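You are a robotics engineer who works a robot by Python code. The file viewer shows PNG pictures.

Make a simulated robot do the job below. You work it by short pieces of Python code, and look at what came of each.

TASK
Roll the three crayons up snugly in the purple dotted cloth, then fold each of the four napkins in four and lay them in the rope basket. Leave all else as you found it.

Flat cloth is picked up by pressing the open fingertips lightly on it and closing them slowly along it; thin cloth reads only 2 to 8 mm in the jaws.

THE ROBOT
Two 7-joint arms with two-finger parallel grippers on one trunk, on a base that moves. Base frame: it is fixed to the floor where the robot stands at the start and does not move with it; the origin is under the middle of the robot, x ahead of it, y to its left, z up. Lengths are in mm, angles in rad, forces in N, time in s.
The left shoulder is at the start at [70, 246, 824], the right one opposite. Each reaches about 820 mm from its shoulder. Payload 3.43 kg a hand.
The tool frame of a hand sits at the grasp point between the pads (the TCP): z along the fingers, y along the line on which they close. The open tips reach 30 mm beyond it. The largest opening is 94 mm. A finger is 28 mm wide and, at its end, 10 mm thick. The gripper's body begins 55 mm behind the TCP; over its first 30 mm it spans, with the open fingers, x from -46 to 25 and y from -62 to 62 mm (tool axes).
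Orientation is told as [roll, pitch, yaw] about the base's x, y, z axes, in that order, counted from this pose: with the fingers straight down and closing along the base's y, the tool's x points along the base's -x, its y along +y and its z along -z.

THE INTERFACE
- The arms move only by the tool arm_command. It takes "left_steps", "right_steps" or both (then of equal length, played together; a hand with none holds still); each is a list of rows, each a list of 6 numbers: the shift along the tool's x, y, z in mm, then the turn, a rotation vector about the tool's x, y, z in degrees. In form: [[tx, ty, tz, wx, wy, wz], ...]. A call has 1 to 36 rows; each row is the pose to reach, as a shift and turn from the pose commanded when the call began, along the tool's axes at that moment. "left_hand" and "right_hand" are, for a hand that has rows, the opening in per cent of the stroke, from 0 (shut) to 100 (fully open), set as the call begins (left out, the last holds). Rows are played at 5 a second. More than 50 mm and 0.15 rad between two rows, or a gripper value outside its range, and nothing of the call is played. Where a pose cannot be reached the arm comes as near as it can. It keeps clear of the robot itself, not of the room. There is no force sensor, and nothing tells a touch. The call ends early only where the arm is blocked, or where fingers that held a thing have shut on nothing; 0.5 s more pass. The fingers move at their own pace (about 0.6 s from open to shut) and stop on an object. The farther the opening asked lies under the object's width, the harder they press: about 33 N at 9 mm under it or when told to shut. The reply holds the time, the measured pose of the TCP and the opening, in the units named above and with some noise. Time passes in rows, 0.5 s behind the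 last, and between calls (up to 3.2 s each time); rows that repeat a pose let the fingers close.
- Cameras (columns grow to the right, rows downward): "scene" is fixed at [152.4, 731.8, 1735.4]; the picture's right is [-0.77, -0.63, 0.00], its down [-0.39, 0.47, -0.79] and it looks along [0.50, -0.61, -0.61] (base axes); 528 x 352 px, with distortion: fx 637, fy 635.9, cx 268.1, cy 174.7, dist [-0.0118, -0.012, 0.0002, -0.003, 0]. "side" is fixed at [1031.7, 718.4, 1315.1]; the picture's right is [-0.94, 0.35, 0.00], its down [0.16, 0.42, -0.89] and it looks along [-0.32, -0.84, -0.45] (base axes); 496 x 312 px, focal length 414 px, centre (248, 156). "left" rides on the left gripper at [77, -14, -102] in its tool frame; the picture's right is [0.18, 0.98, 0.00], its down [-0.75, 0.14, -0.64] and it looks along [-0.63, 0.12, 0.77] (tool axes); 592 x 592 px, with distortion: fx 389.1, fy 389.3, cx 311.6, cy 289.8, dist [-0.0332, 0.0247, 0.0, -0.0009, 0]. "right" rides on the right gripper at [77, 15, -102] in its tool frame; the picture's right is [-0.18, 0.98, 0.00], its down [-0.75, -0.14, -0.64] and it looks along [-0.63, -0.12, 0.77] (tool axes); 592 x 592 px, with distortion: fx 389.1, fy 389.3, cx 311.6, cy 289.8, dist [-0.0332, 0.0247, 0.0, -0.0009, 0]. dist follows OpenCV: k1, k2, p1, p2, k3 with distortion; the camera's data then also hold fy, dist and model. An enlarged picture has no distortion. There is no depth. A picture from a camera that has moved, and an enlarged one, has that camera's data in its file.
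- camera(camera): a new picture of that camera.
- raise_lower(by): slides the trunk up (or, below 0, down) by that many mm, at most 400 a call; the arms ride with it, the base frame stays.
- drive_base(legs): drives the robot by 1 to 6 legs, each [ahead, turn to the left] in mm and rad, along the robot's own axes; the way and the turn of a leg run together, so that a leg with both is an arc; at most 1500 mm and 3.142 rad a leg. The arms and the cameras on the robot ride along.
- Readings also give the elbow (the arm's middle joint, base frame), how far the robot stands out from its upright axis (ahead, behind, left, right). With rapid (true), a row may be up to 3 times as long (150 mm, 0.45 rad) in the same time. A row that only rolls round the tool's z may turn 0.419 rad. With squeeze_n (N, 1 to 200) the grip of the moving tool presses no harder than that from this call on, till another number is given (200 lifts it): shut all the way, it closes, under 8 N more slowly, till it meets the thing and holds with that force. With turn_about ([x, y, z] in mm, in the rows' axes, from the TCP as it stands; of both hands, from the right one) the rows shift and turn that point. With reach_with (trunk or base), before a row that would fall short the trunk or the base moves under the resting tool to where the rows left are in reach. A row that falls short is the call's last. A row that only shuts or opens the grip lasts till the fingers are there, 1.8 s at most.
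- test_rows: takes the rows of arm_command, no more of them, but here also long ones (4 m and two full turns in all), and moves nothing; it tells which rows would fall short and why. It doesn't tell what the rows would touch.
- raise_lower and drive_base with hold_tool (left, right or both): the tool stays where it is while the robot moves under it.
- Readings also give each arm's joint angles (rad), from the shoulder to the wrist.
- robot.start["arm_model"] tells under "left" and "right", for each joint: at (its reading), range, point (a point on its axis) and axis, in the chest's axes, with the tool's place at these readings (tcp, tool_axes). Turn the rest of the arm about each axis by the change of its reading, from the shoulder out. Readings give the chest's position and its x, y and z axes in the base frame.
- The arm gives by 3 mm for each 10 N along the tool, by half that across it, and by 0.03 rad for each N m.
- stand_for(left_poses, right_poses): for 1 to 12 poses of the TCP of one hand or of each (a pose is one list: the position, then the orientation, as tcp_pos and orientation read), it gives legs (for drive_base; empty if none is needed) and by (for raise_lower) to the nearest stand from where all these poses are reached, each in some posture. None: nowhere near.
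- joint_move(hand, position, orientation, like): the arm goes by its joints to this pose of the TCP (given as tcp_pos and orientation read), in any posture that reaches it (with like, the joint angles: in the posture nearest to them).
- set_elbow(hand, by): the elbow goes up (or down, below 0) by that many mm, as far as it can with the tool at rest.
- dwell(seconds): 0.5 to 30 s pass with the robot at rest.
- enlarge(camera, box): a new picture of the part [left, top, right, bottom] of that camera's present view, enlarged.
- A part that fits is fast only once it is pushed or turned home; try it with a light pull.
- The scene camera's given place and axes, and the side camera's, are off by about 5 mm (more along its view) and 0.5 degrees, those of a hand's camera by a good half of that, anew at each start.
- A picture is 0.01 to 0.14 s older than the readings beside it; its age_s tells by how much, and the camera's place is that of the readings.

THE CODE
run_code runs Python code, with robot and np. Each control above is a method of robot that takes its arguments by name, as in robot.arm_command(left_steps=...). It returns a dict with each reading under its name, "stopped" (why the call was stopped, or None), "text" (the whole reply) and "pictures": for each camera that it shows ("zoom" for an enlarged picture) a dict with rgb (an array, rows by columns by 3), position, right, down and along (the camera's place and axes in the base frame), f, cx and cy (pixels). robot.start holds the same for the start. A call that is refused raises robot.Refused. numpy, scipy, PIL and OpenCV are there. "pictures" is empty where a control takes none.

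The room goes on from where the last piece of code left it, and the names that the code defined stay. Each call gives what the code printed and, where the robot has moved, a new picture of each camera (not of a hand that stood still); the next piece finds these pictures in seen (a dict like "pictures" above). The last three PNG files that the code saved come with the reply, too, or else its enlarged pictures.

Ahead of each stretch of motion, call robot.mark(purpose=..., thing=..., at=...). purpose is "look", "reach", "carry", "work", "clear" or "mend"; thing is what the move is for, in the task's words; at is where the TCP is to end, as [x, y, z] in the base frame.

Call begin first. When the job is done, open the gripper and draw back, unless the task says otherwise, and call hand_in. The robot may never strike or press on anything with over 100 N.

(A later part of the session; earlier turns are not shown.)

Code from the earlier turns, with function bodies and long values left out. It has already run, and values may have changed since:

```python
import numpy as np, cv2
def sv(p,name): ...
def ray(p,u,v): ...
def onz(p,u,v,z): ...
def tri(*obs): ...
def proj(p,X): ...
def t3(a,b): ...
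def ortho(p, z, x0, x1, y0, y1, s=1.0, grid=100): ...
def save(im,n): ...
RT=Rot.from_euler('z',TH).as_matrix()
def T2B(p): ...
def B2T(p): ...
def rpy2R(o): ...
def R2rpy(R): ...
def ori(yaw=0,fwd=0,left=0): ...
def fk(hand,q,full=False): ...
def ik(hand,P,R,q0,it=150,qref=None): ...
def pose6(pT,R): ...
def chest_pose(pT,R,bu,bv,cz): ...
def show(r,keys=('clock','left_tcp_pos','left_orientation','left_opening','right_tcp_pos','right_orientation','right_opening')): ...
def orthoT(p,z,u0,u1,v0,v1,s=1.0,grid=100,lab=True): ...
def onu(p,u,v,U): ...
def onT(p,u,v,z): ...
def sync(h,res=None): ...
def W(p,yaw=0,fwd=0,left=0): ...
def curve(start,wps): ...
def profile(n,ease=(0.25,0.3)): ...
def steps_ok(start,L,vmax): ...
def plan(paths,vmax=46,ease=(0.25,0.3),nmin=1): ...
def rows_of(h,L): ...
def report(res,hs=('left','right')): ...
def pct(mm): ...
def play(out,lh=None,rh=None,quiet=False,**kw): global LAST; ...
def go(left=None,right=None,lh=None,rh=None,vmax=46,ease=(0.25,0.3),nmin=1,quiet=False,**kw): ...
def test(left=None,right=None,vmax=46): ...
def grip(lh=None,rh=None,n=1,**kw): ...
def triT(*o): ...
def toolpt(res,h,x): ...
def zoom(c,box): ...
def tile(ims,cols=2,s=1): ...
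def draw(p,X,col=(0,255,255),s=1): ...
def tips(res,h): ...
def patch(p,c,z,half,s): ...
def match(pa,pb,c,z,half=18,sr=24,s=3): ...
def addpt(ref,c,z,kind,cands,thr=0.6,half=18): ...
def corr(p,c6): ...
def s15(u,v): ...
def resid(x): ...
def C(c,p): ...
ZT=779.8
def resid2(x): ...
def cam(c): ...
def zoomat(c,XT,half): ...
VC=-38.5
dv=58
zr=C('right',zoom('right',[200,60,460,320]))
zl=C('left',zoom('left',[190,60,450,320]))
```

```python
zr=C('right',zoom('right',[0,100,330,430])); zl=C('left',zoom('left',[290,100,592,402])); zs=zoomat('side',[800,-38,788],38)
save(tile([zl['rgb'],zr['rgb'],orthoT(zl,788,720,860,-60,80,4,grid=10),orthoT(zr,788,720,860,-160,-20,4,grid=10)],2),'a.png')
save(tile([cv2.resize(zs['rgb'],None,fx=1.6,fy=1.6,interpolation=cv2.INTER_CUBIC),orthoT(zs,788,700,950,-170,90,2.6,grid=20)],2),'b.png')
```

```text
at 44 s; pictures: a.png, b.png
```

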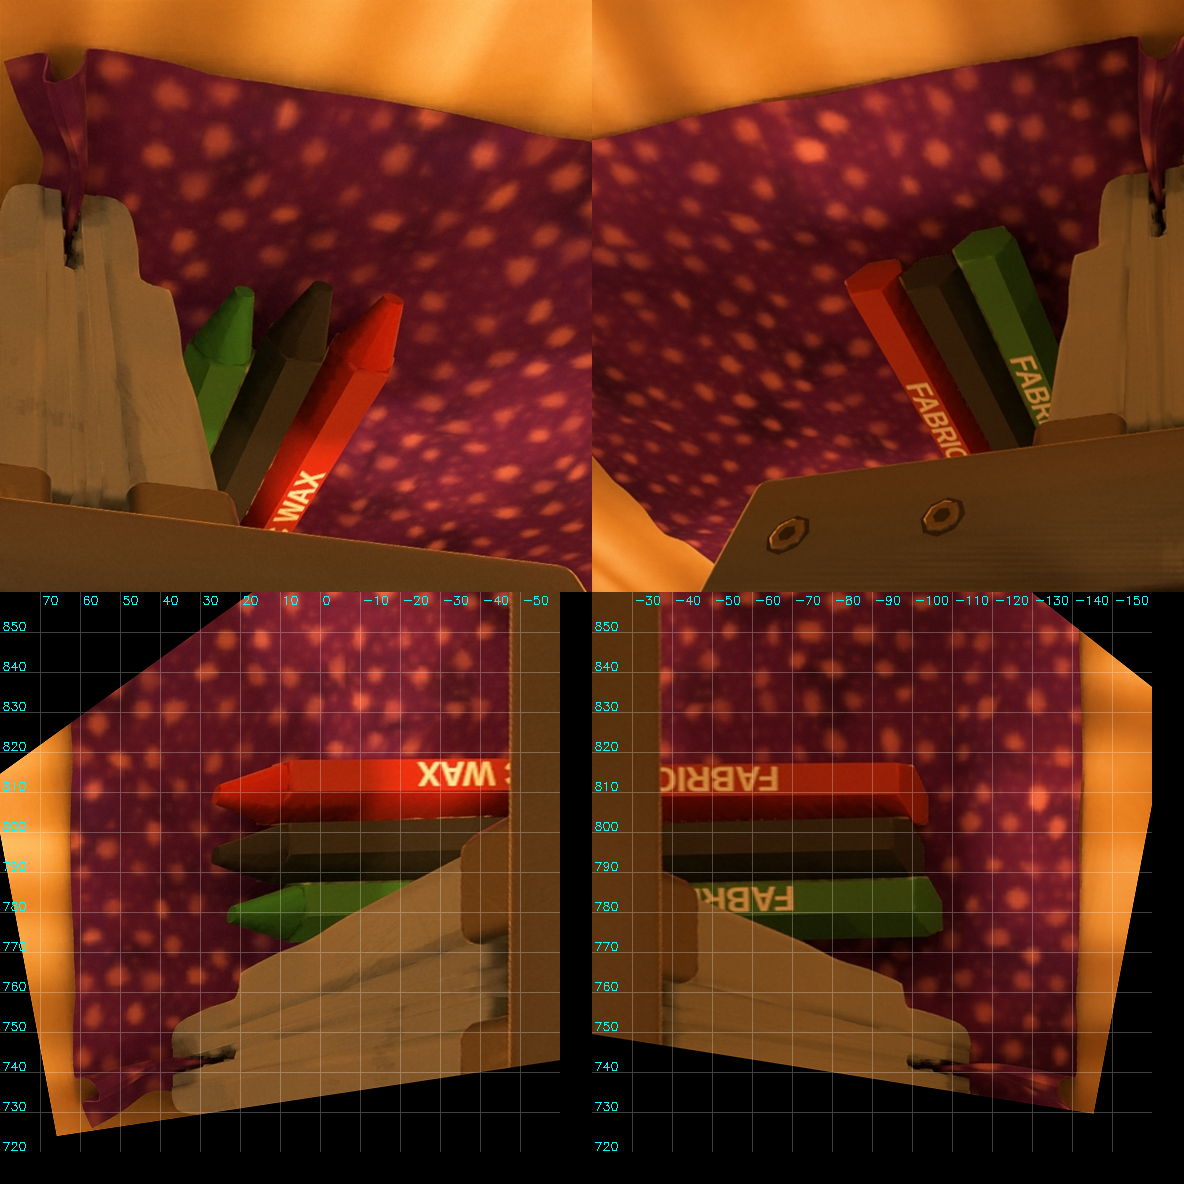

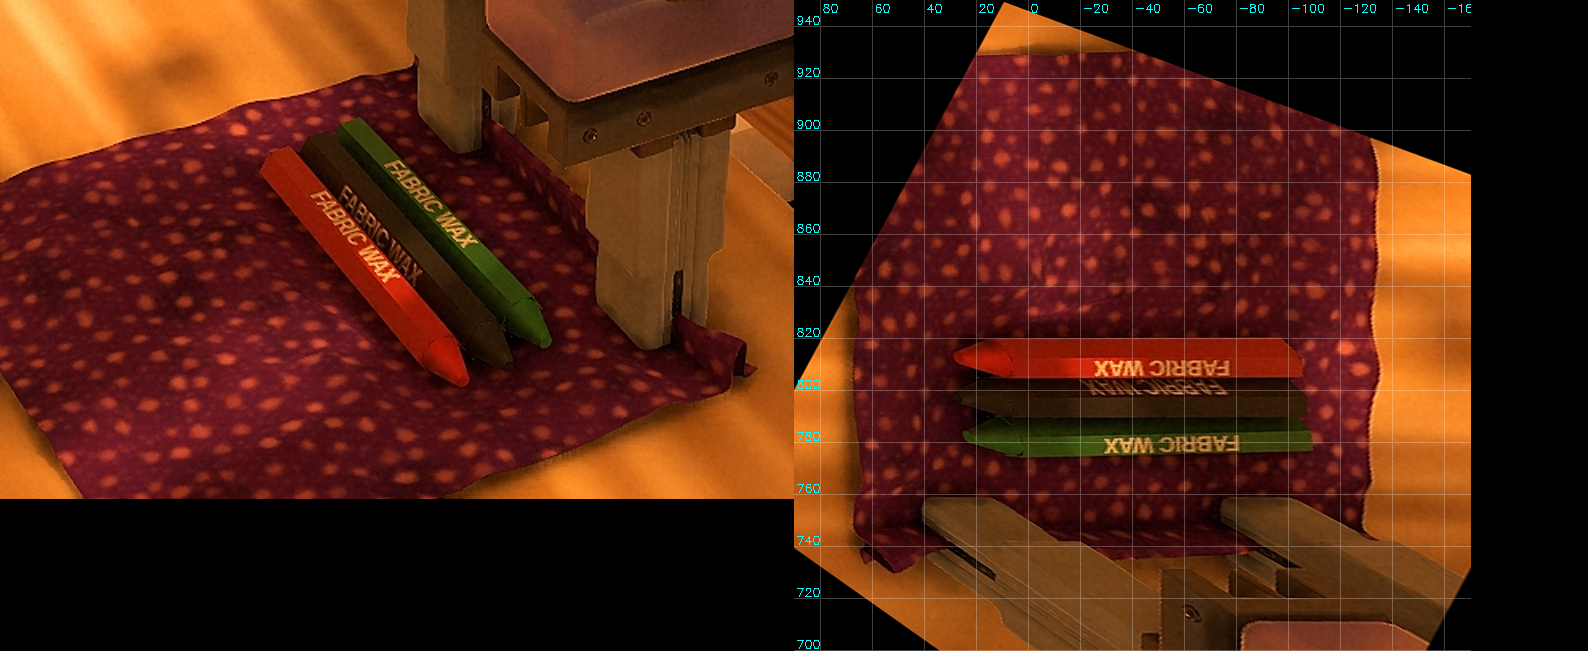

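```python
def Wt(tip,yaw=0,fwd=0,left=0):
    R=ori(yaw,fwd,left); return (T2B(tip)-30*R[:,2],R)
def both(pts,dv,ln=0,vc=None):
    vc=VC if vc is None else vc
    return dict(left=[Wt([u,vc+dv,z],-90,f,ln) for u,z,f in pts],right=[Wt([u,vc-dv,z],90,f,-ln) for u,z,f in pts])
def ends(XT,half=110,name='a.png',off=45):
    zl=zoomat('left',[XT[0],XT[1]+off,XT[2]],half); zr=zoomat('right',[XT[0],XT[1]-off,XT[2]],half); zs=zoomat('side',XT,42)
    save(tile([zl['rgb'],zr['rgb']],2),name); save(cv2.resize(zs['rgb'],None,fx=2,fy=2,interpolation=cv2.INTER_CUBIC),'b.png'); return zl,zr,zs
robot.mark(purpose='work',thing='purple dotted cloth',at=T2B([805,VC,854]).tolist())
r=go(**both([(746,790,0),(755,803,3),(770,814,7),(779,824,11),(790,828,16),(796,827,20)],dv),vmax=9,ease=(0.1,0.2))
zl,zr,zs=ends([800,VC,795],off=75)
```

```text
left T [806.2  19.6 855.2] err [-0.1  0.1  0. ] rot [ 0.1 -0.3 -0.2] open 1.9 q [ 1.67  0.57  1.3   1.86 -0.68 -1.75  0.19] elb [ 748.  323. 1109.]
right T [806.  -96.7 855.1] err [-0.3 -0.2 -0.1] rot [-0.2 -0.2 -0. ] open 1.9 q [ 1.55  0.48  1.44  1.79 -0.7  -1.85  0.3 ] elb [ 758. -409. 1081.]
t 47.5 chest z 1090.4
at 48 s; pictures: scene, right, left, side, a.png, b.png
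```

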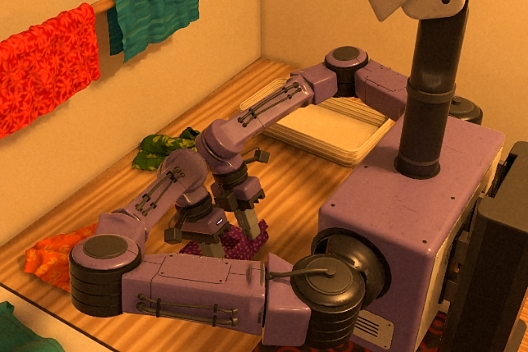

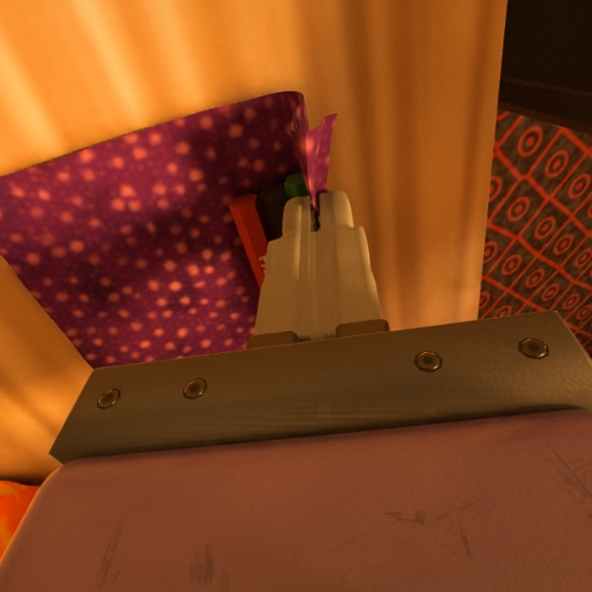

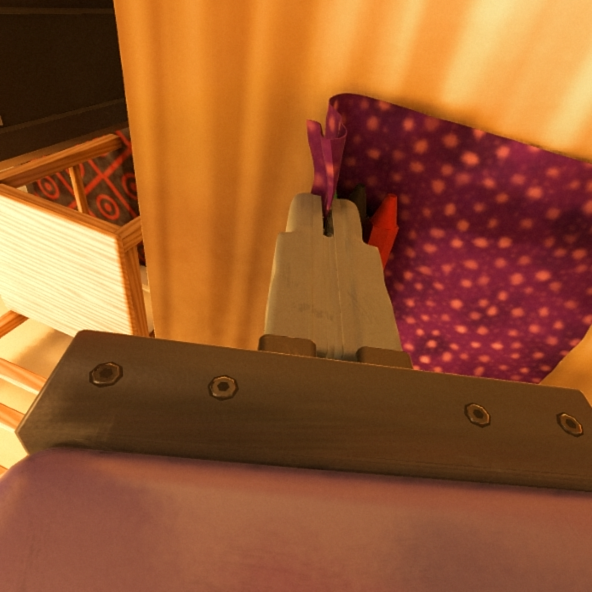

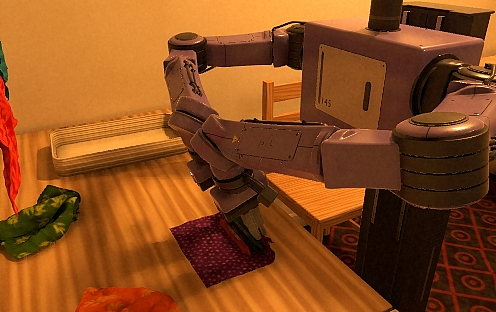

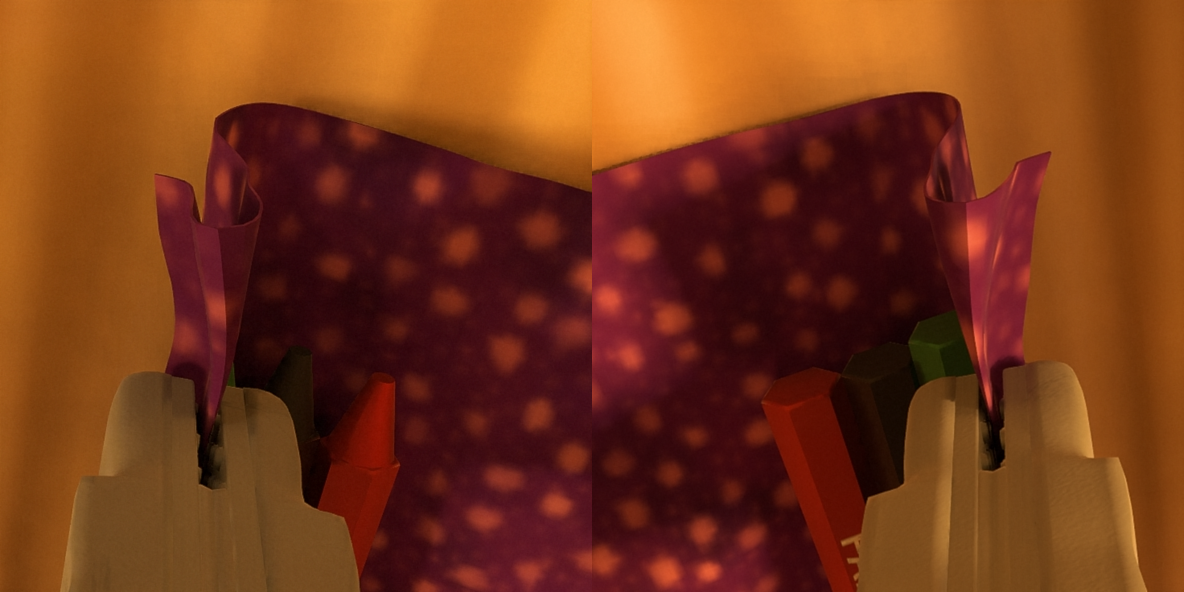

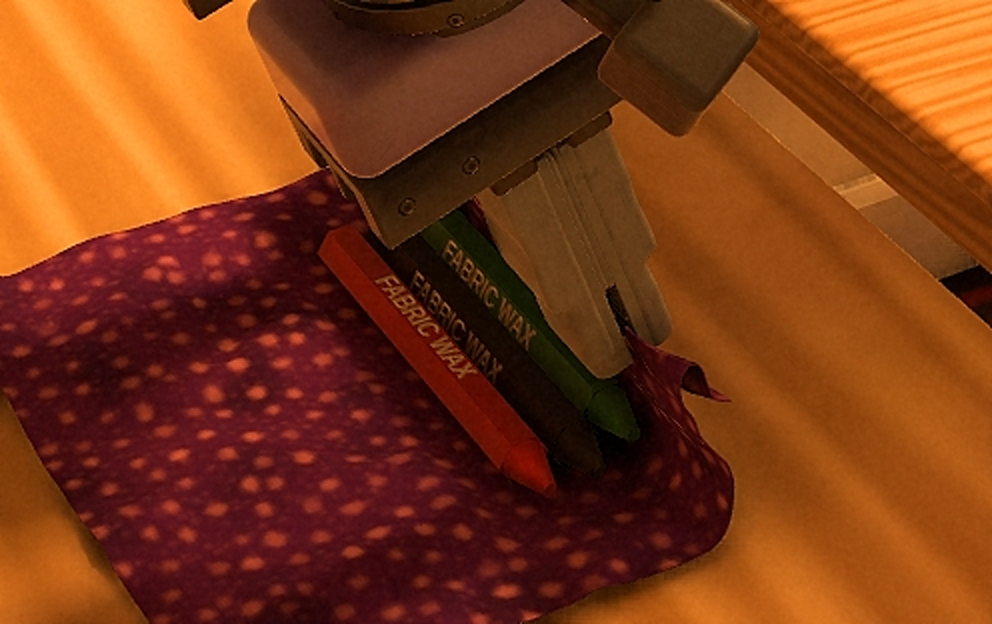

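```python
print('red',triT((zl,381,378),(zs,550/2,493/2)),'black',triT((zl,299,352),(zs,597/2,468/2)))
def onv(p,u,v,V):
    o,d=ray(p,u,v); o=B2T(o); d=B2T(d); return (o+d*(V-o[1])/d[1]).round(1)
print('side tips',[onv(zs,a/2,b/2,V) for a,b,V in ((550,493,26),(597,468,26),(634,437,22.5))])
print('butt top',[onv(zr,a-592,b,V) for a,b,V in ((800,400,-100),(875,378,-99),(943,348,-103))])
def orthoV(p,V,u0,u1,z0,z1,s=5,grid=10):
    zz=np.arange(z1,z0,-1/s); us=np.arange(u0,u1,1/s); Z,U=np.meshgrid(zz,us,indexing='ij')
    P=np.stack([U.ravel(),np.full(U.size,float(V)),Z.ravel()],-1)@RT.T
    uv=proj(p,P).astype(np.float32)
    im=np.ascontiguousarray(cv2.remap(p['rgb'],uv[:,0].reshape(U.shape),uv[:,1].reshape(U.shape),cv2.INTER_CUBIC)); im=(255*(im/255.)**0.65).astype(np.uint8); ov=im.copy()
    for a in np.arange(np.ceil(z0/grid)*grid,z1,grid):
        k=int(round((z1-a)*s)); cv2.line(ov,(0,k),(im.shape[1],k),(255,255,255),1)
        for I in (im,ov): cv2.putText(I,str(int(a)),(2,k-2),0,0.4,(0,255,255),1)
    for a in np.arange(np.ceil(u0/grid)*grid,u1,grid):
        k=int(round((a-u0)*s)); cv2.line(ov,(k,0),(k,im.shape[0]),(255,255,255),1)
        for I in (im,ov): cv2.putText(I,str(int(a)),(k+2,12),0,0.4,(0,255,255),1)
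    return cv2.addWeighted(im,0.75,ov,0.25,0)
save(tile([orthoV(zs,24,750,860,765,840,6),orthoV(zr,-101,750,860,765,840,6)],2),'a.png')
```

```text
red (array([816.7,  23.4, 783.4]), [0.1, 0.1]) black (array([802.5,  24.3, 786.5]), [0.7, 0.7])
side tips [array([818.2,  26. , 785.9]), array([804.2,  26. , 788.6]), array([791.1,  22.5, 791.3])]
butt top [array([ 819.1, -100. ,  792.1]), array([805.2, -99. , 791.1]), array([ 793.2, -103. ,  797.1])]
at 48 s; pictures: a.png
```

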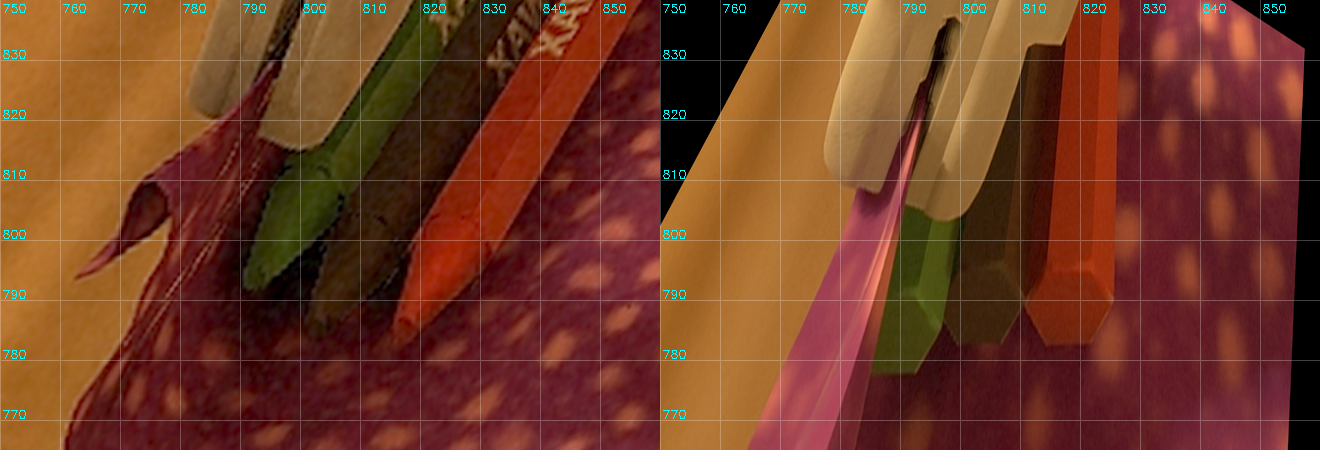

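```python
r=go(**both([(797,834,23),(802,839,27)],dv),vmax=7,ease=(0.1,0.2))
zl,zr,zs=ends([805,VC,795],off=75)
save(tile([orthoV(zs,24,750,860,765,840,6),orthoV(zr,-101,750,860,765,840,6)],2),'c.png')
```

```text
left T [815.7  19.9 865.5] err [ 0.1  0.4 -0.2] rot [-0.2  0.1 -0.2] open 1.9 q [ 1.68  0.52  1.29  1.73 -0.49 -1.85  0.14] elb [ 754.  312. 1111.]
right T [815.2 -96.9 866.3] err [-0.4 -0.4  0.6] rot [ 0.   0.1 -0. ] open 1.9 q [ 1.57  0.44  1.42  1.67 -0.52 -1.94  0.26] elb [ 762. -399. 1085.]
t 48.7 chest z 1090.4
at 49 s; pictures: scene, right, left, side, a.png, b.png, c.png
```

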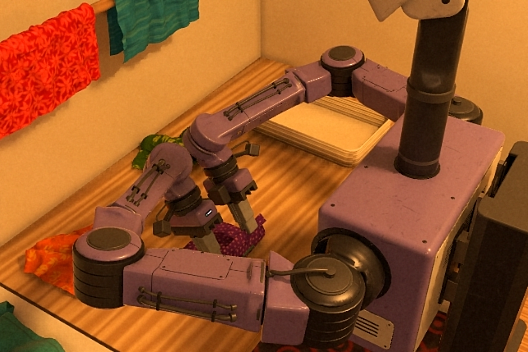

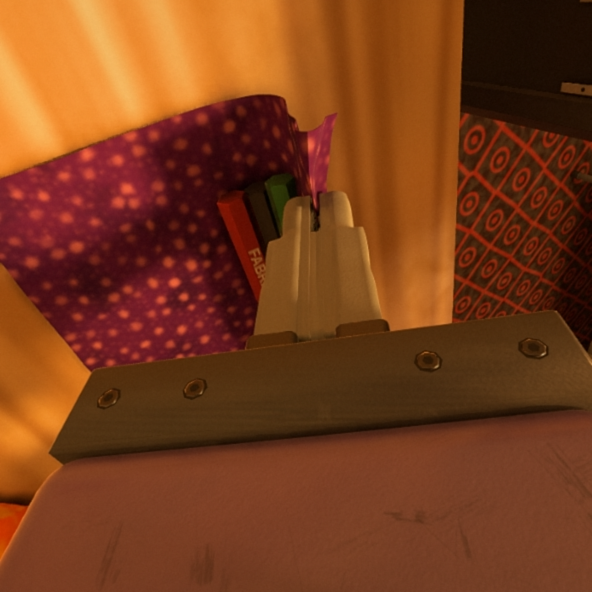

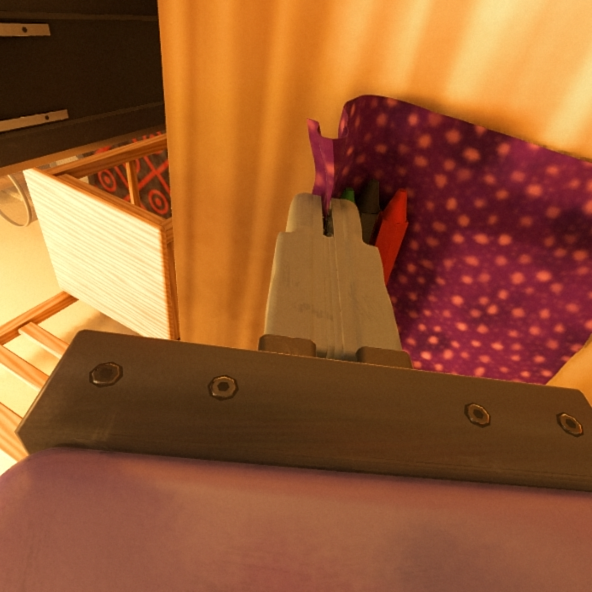

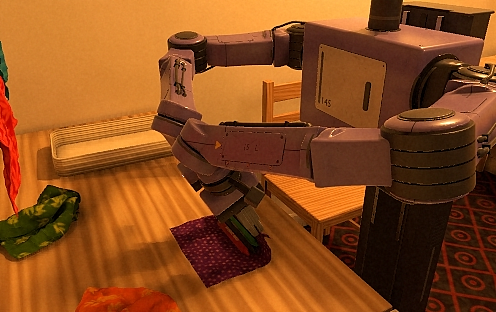

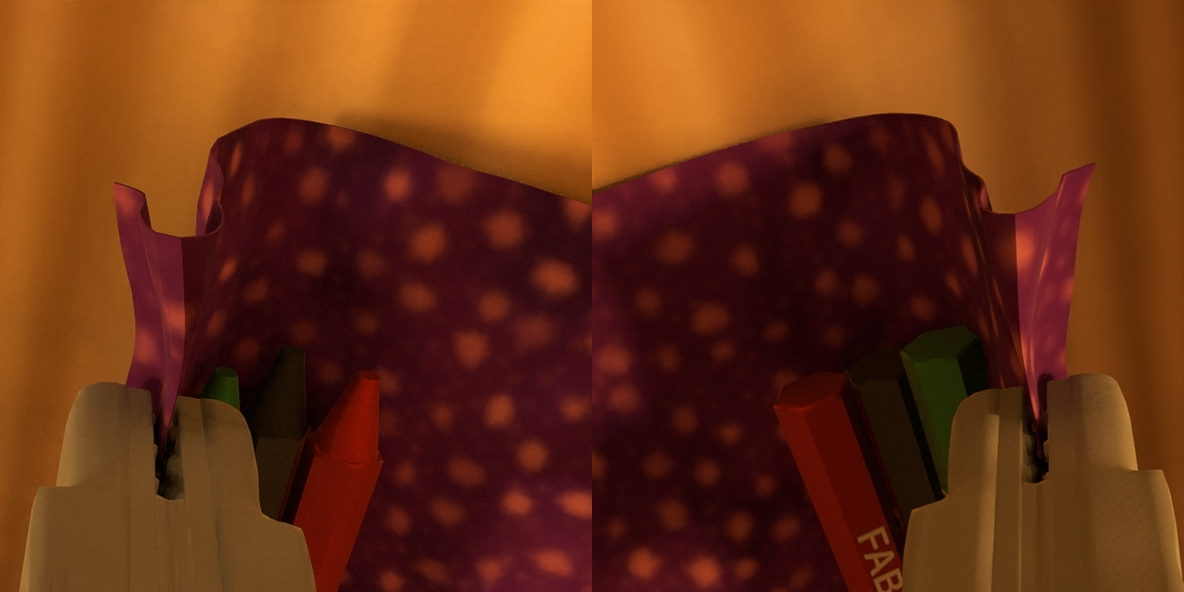

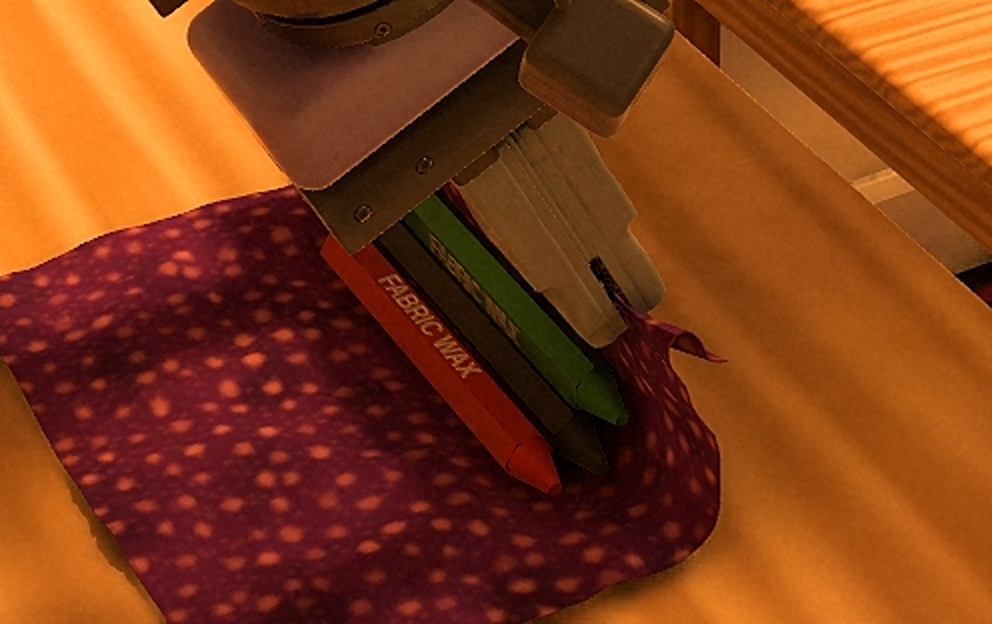

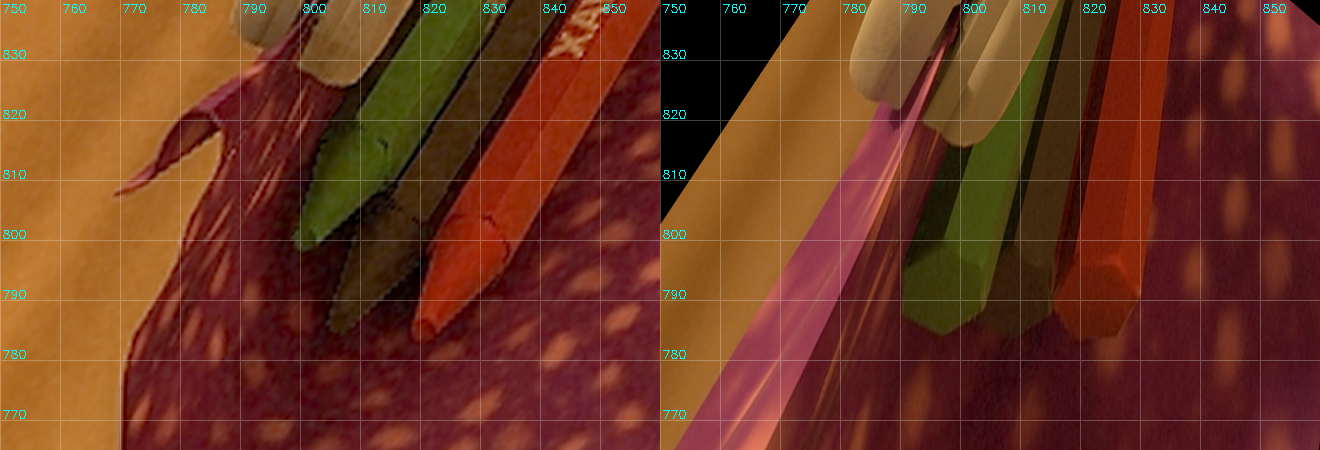

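```python
r=go(**both([(812,839,30),(825,833,33),(835,821,35)],dv),vmax=8,ease=(0.1,0.2))
zl,zr,zs=ends([818,VC,797],off=75,half=95)
save(tile([orthoV(zl,24,770,880,765,840,6),orthoV(zr,-101,770,880,765,840,6)],2),'c.png')
```

```text
left T [852.3  19.2 845.9] err [ 0.1 -0.3  0.3] rot [-0.  -0.5 -0.2] open 1.9 q [ 1.61  0.4   1.28  1.44 -0.33 -2.    0.06] elb [ 766.  279. 1091.]
right T [852.5 -96.6 845.1] err [ 0.3 -0.1 -0.5] rot [-0.2  0.   0.1] open 1.9 q [ 1.52  0.32  1.38  1.36 -0.35 -2.08  0.15] elb [ 772. -364. 1071.]
t 50.9 chest z 1089.5
at 51 s; pictures: scene, right, left, side, a.png, b.png, c.png
```

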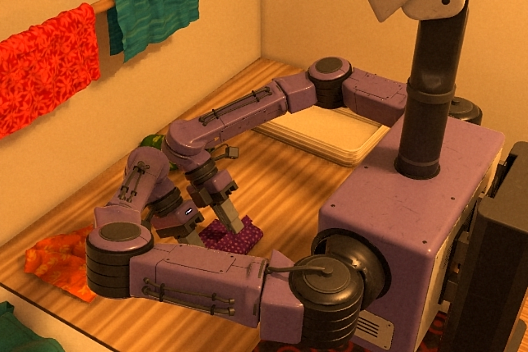

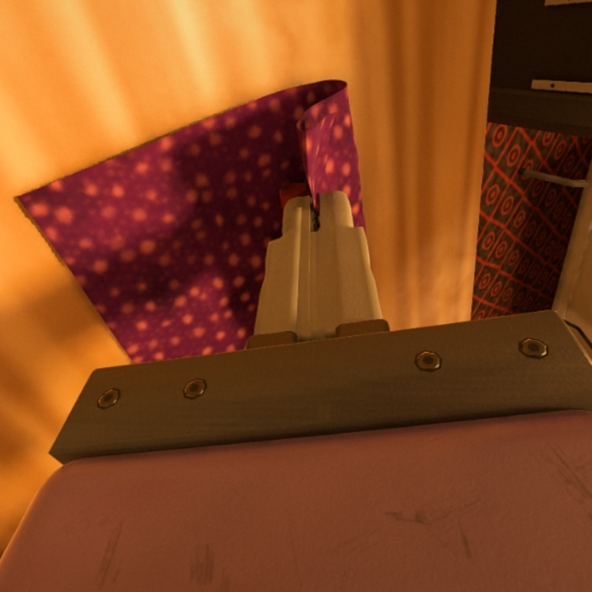

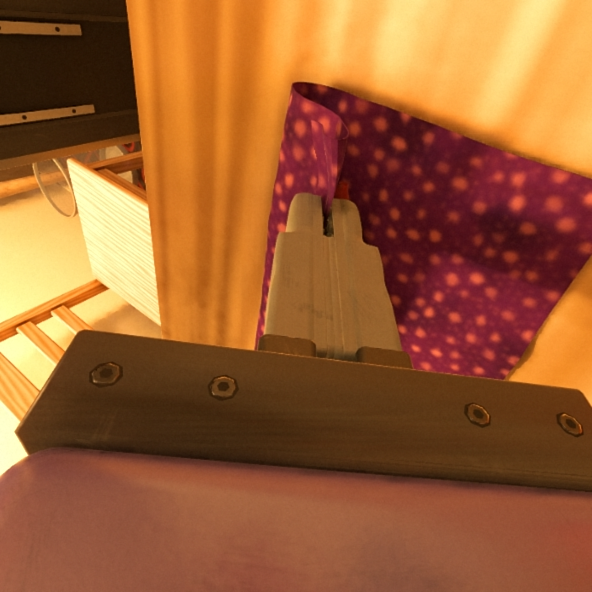

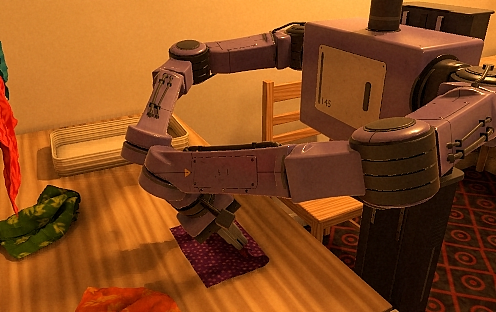

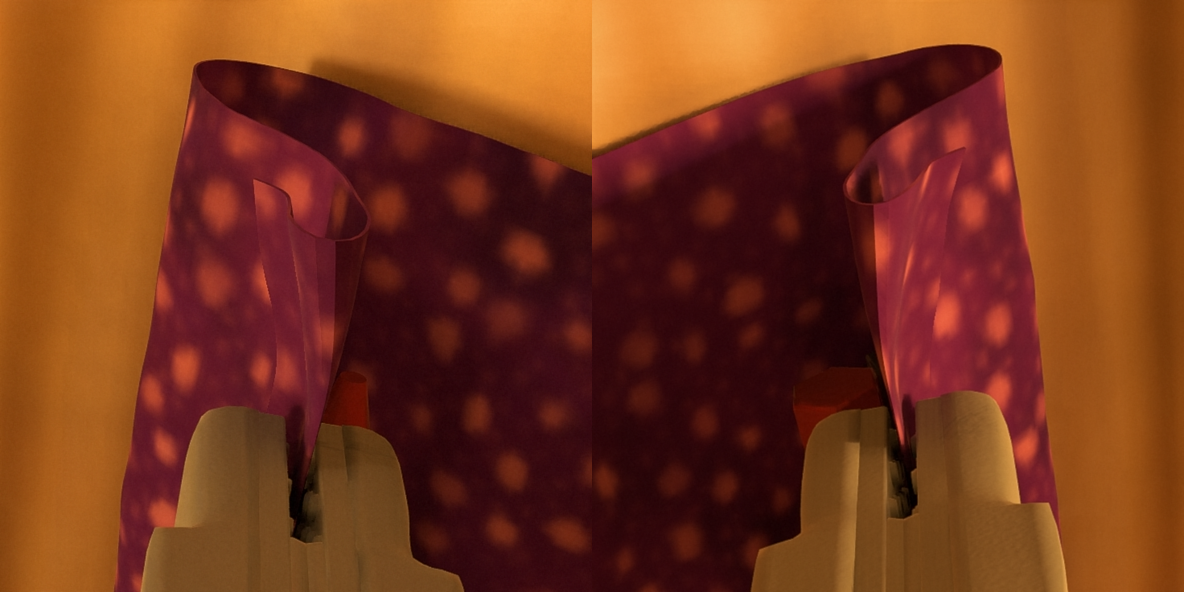

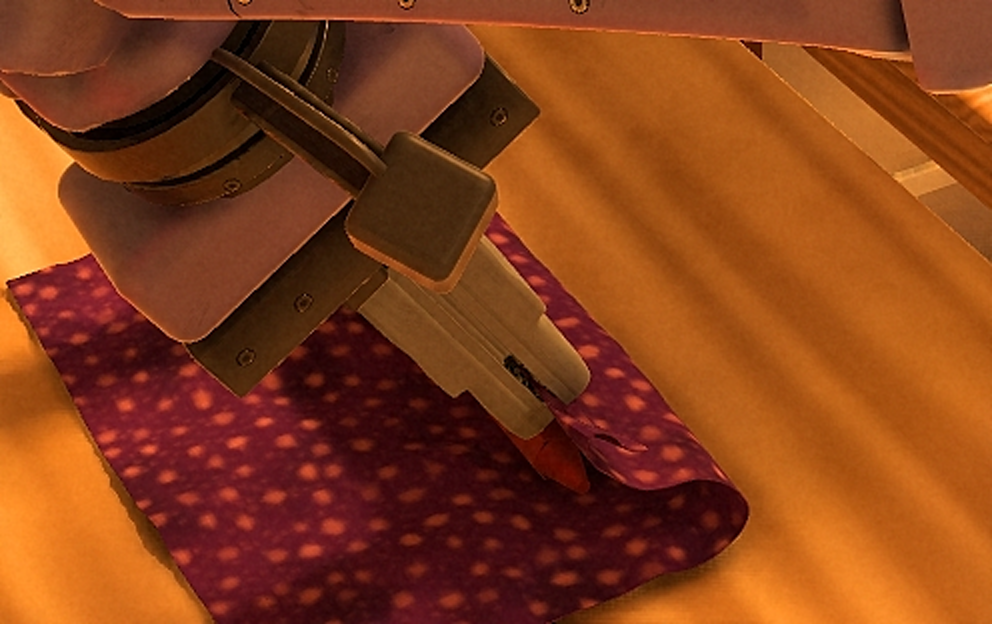

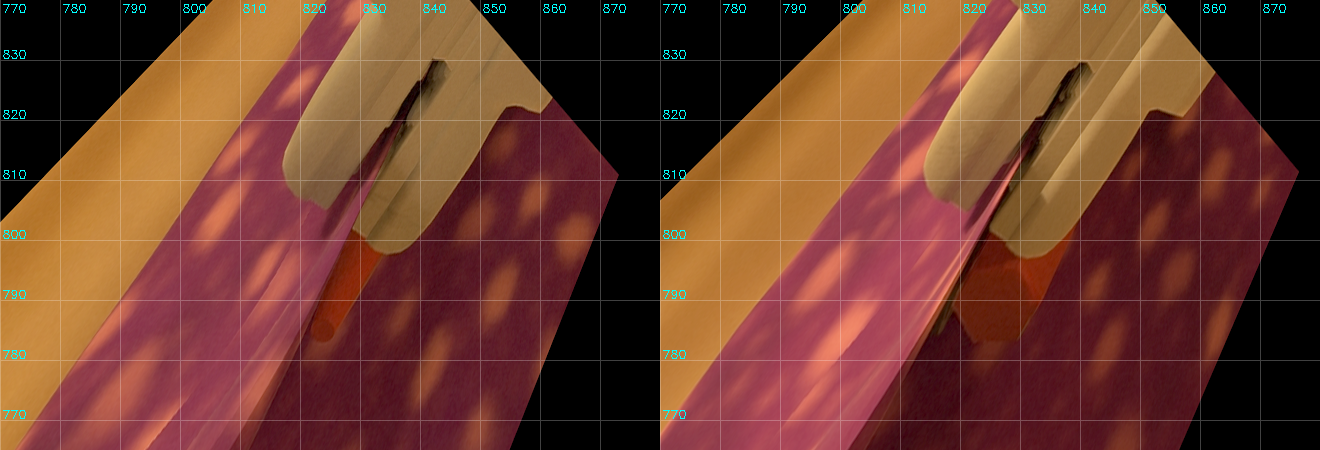

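```python
zc=zoomat('scene',[815,-70,797],34)
save(tile([cv2.resize(zc['rgb'],None,fx=1.7,fy=1.7,interpolation=cv2.INTER_CUBIC),orthoV(zc,-138,770,880,765,840,6)],2),'a.png')
save(tile([orthoV(zl,59,770,880,765,840,6),orthoV(zr,-137,770,880,765,840,6),orthoV(zs,61,770,880,765,840,6)],2),'b.png')
```

```text
at 51 s; pictures: a.png, b.png
```

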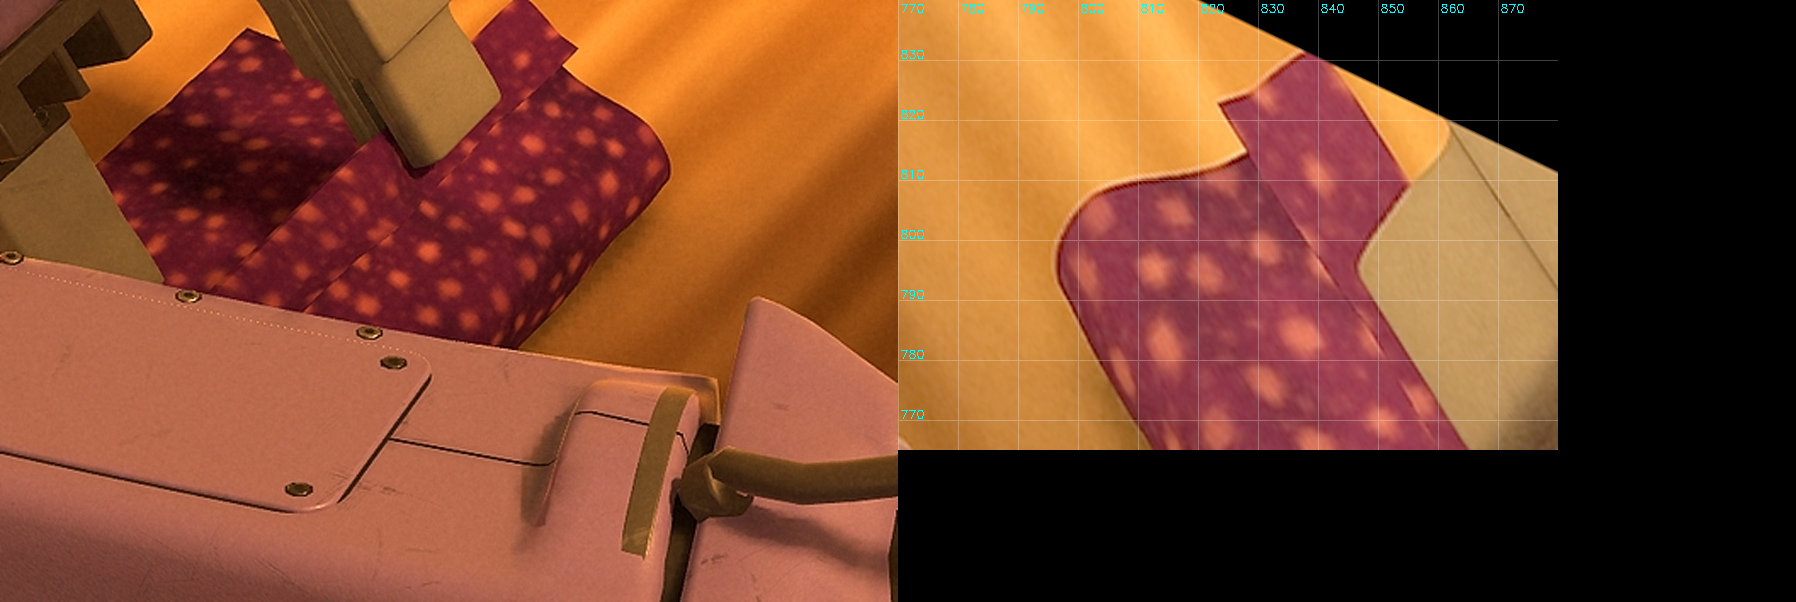

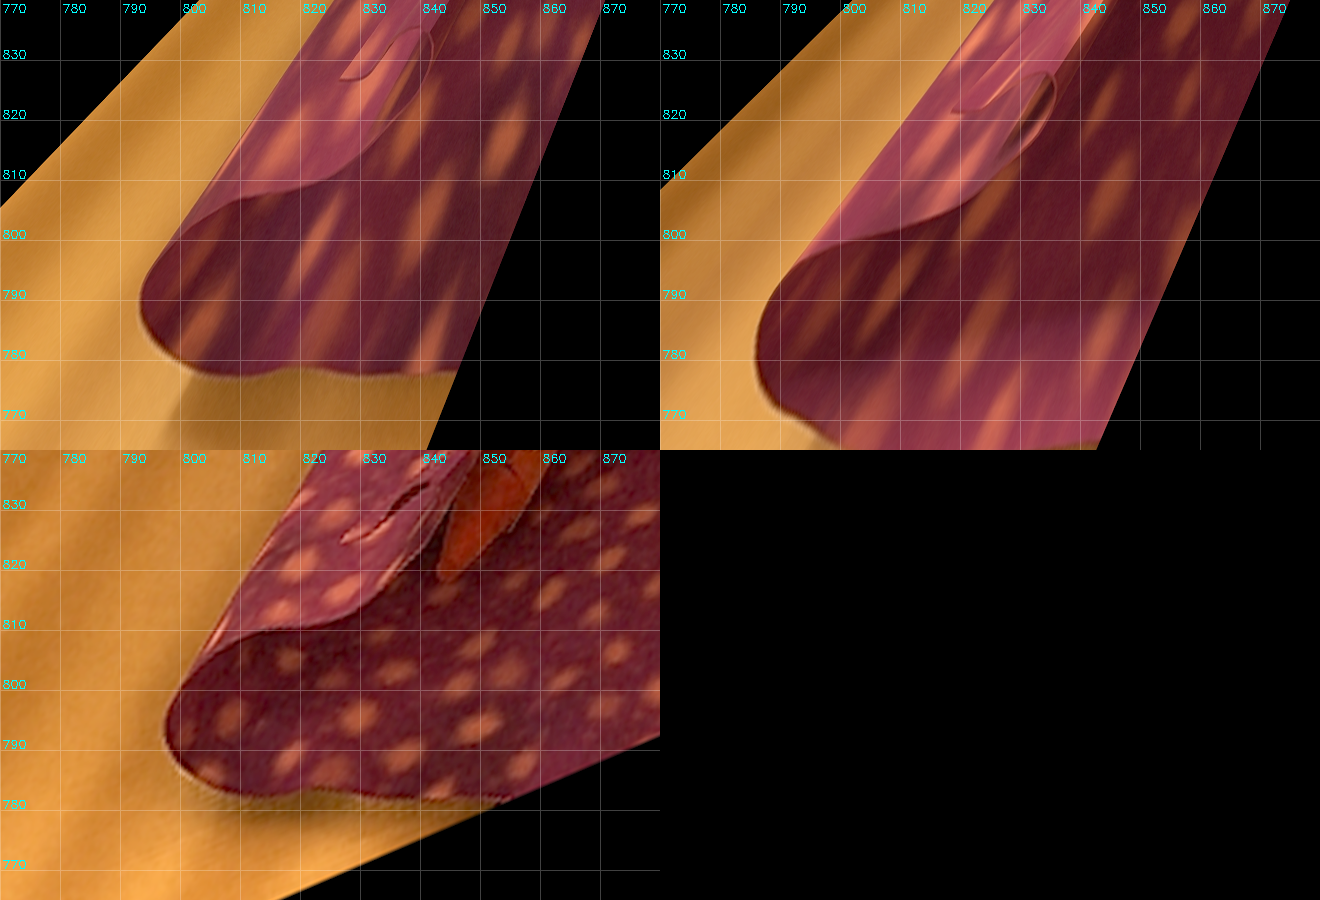

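```python
r=go(**both([(845,815,35),(851,808,35)],dv),vmax=7,ease=(0.1,0.2))
zl,zr,zs=ends([822,VC,797],off=75,half=105)
save(tile([orthoV(zl,62,770,880,765,840,6),orthoV(zr,-143,770,880,765,840,6),orthoV(zs,61,770,880,765,840,6),orthoV(zr,-101,770,880,765,840,6)],2),'c.png')
```

```text
left T [868.3  19.  832.8] err [ 0.  -0.5  0.2] rot [ 0.1  0.2 -0.2] open 1.9 q [ 1.58  0.36  1.26  1.33 -0.32 -2.03  0.01] elb [ 771.  265. 1083.]
right T [867.9 -96.7 832.9] err [-0.3 -0.2  0.3] rot [-0.2  0.   0. ] open 1.9 q [ 1.48  0.28  1.4   1.26 -0.36 -2.11  0.13] elb [ 773. -353. 1060.]
t 52.3 chest z 1089.3
at 52 s; pictures: scene, right, left, side, a.png, b.png, c.png
```

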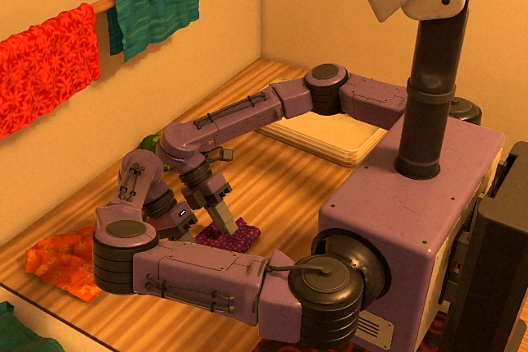

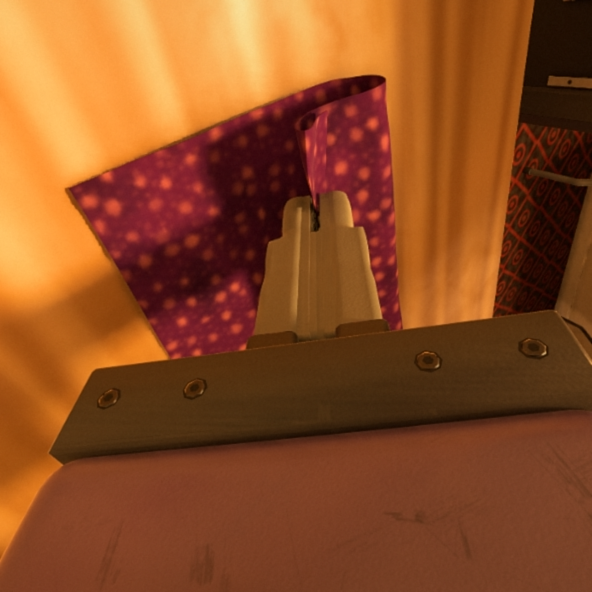

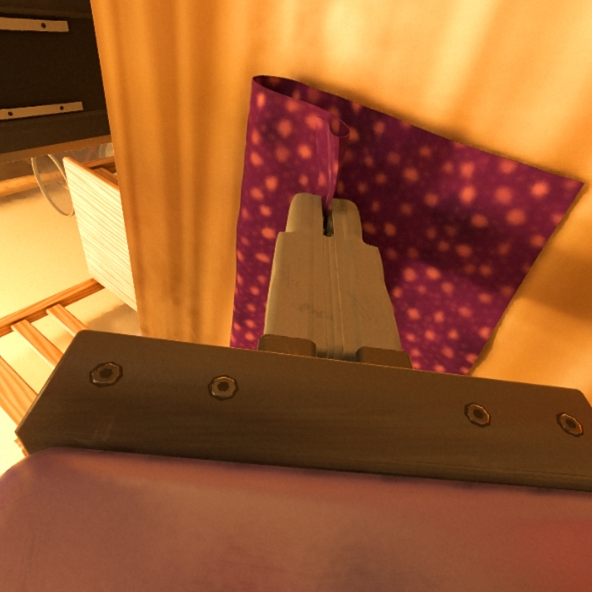

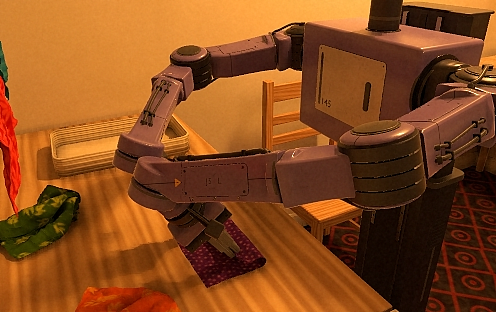

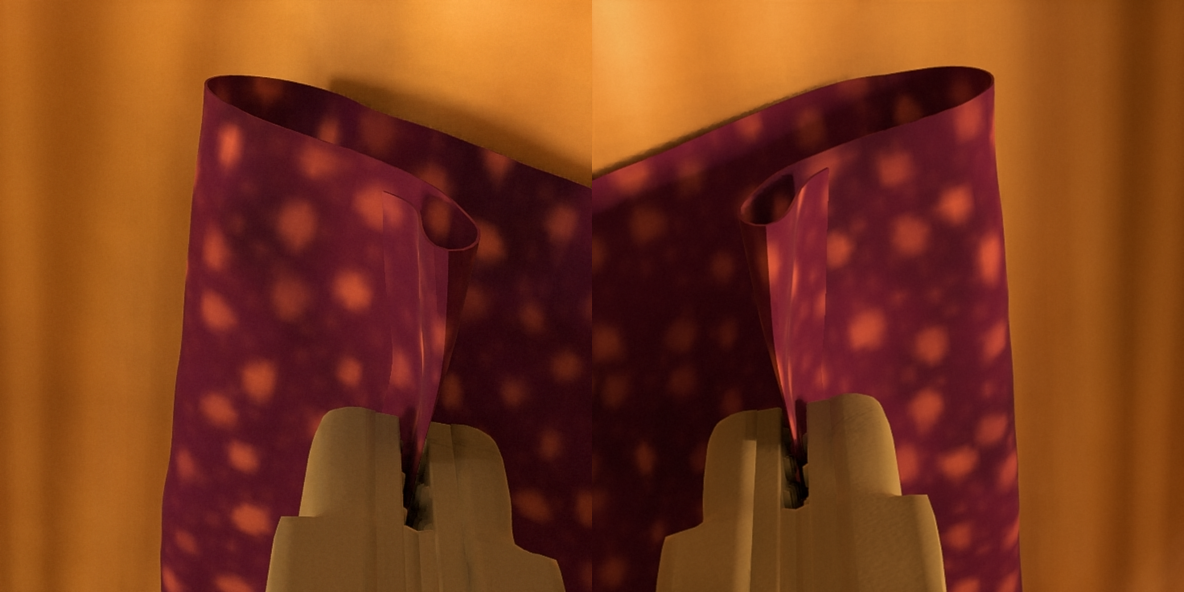

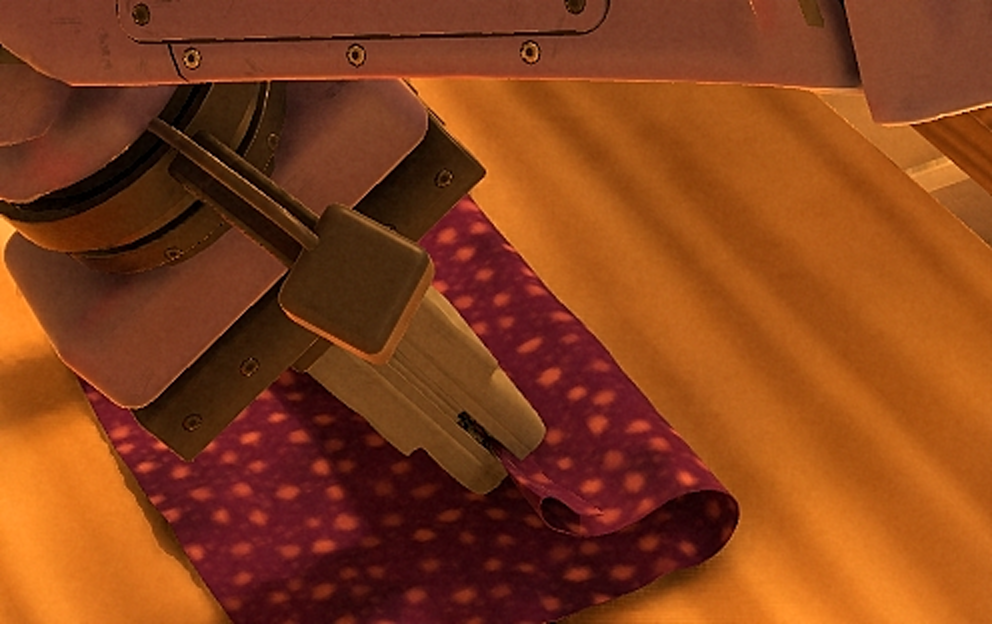

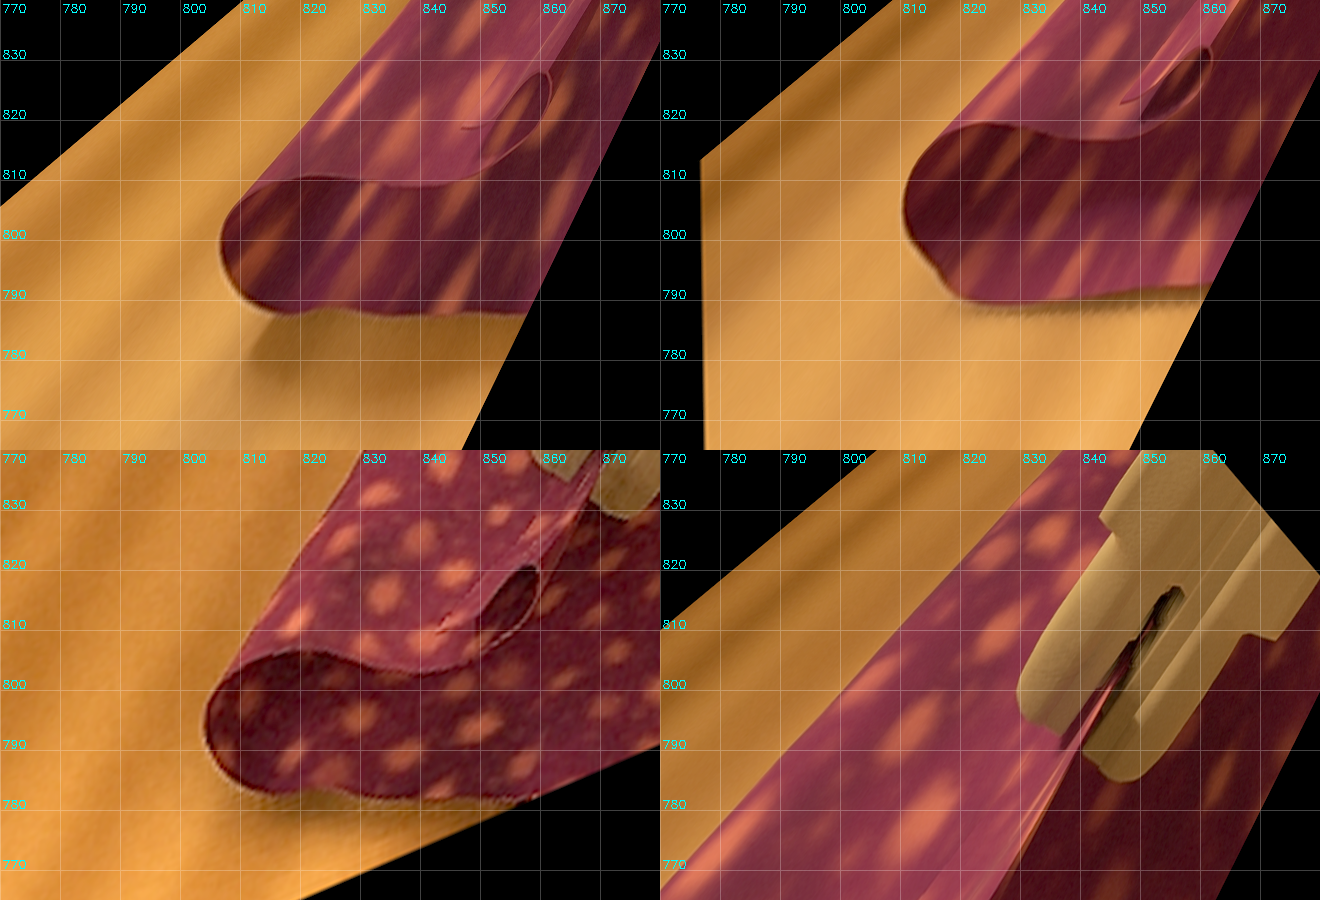

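```python
VR,VL=-64,-18
test(left=[Wt([849,VC+dv,798],-90,30,6),Wt([845,VC+dv,791.5],-90,25,12)],
     right=[Wt([845,VC-dv,791.5],90,25),Wt([868,VC-dv,789],90,25),Wt([852,-85,820],90,14),Wt([821,VR,816],90,0),Wt([819,VR,783.5],90,0)])
def Wc(c,v,th,hand,d=13,off=0,ln=0):
    "hand at lean th about the roll axis at c=(u,z); tips d past the centre; off shifts toward the front finger"
    t=np.radians(th); zt=np.array([-np.sin(t),-np.cos(t)]); yf=np.array([np.cos(t),-np.sin(t)])
    p=np.array(c,float)+d*zt+off*yf
    return Wt([p[0],v,p[1]],-90 if hand=='left' else 90,th,ln if hand=='left' else -ln)
H=ZT+34
test(left=[Wt([870,40,830],-90,25,12),Wc((830,H),50,0,'left',-25),Wc((830,H),50,-45,'left',-25),Wc((830,H),VL,-60,'left',-25),Wc((830,H),VL,-60,'left')],
     right=[Wt([819,VR,800],90,0),Wc((830,H),VR,20,'right',5),Wc((830,H),VR,60,'right',5),Wc((830,H),VR,60.1,'right',5),Wc((830,H),VR,60.2,'right',5)])
save(np.zeros((8,8,3),np.uint8),'a.png')
```

```text
7 rows: every row is in reach
18 rows: left hand would fall short: row 13 (row 13: joint 4 at its end (1 is at the shoulder); short by 8.0 mm and 0.14 rad; another posture of the arm reaches the last pose; with reach_with the robot looks for a place from which the rows are in reach)
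at 52 s; pictures: scene, side, a.png
```

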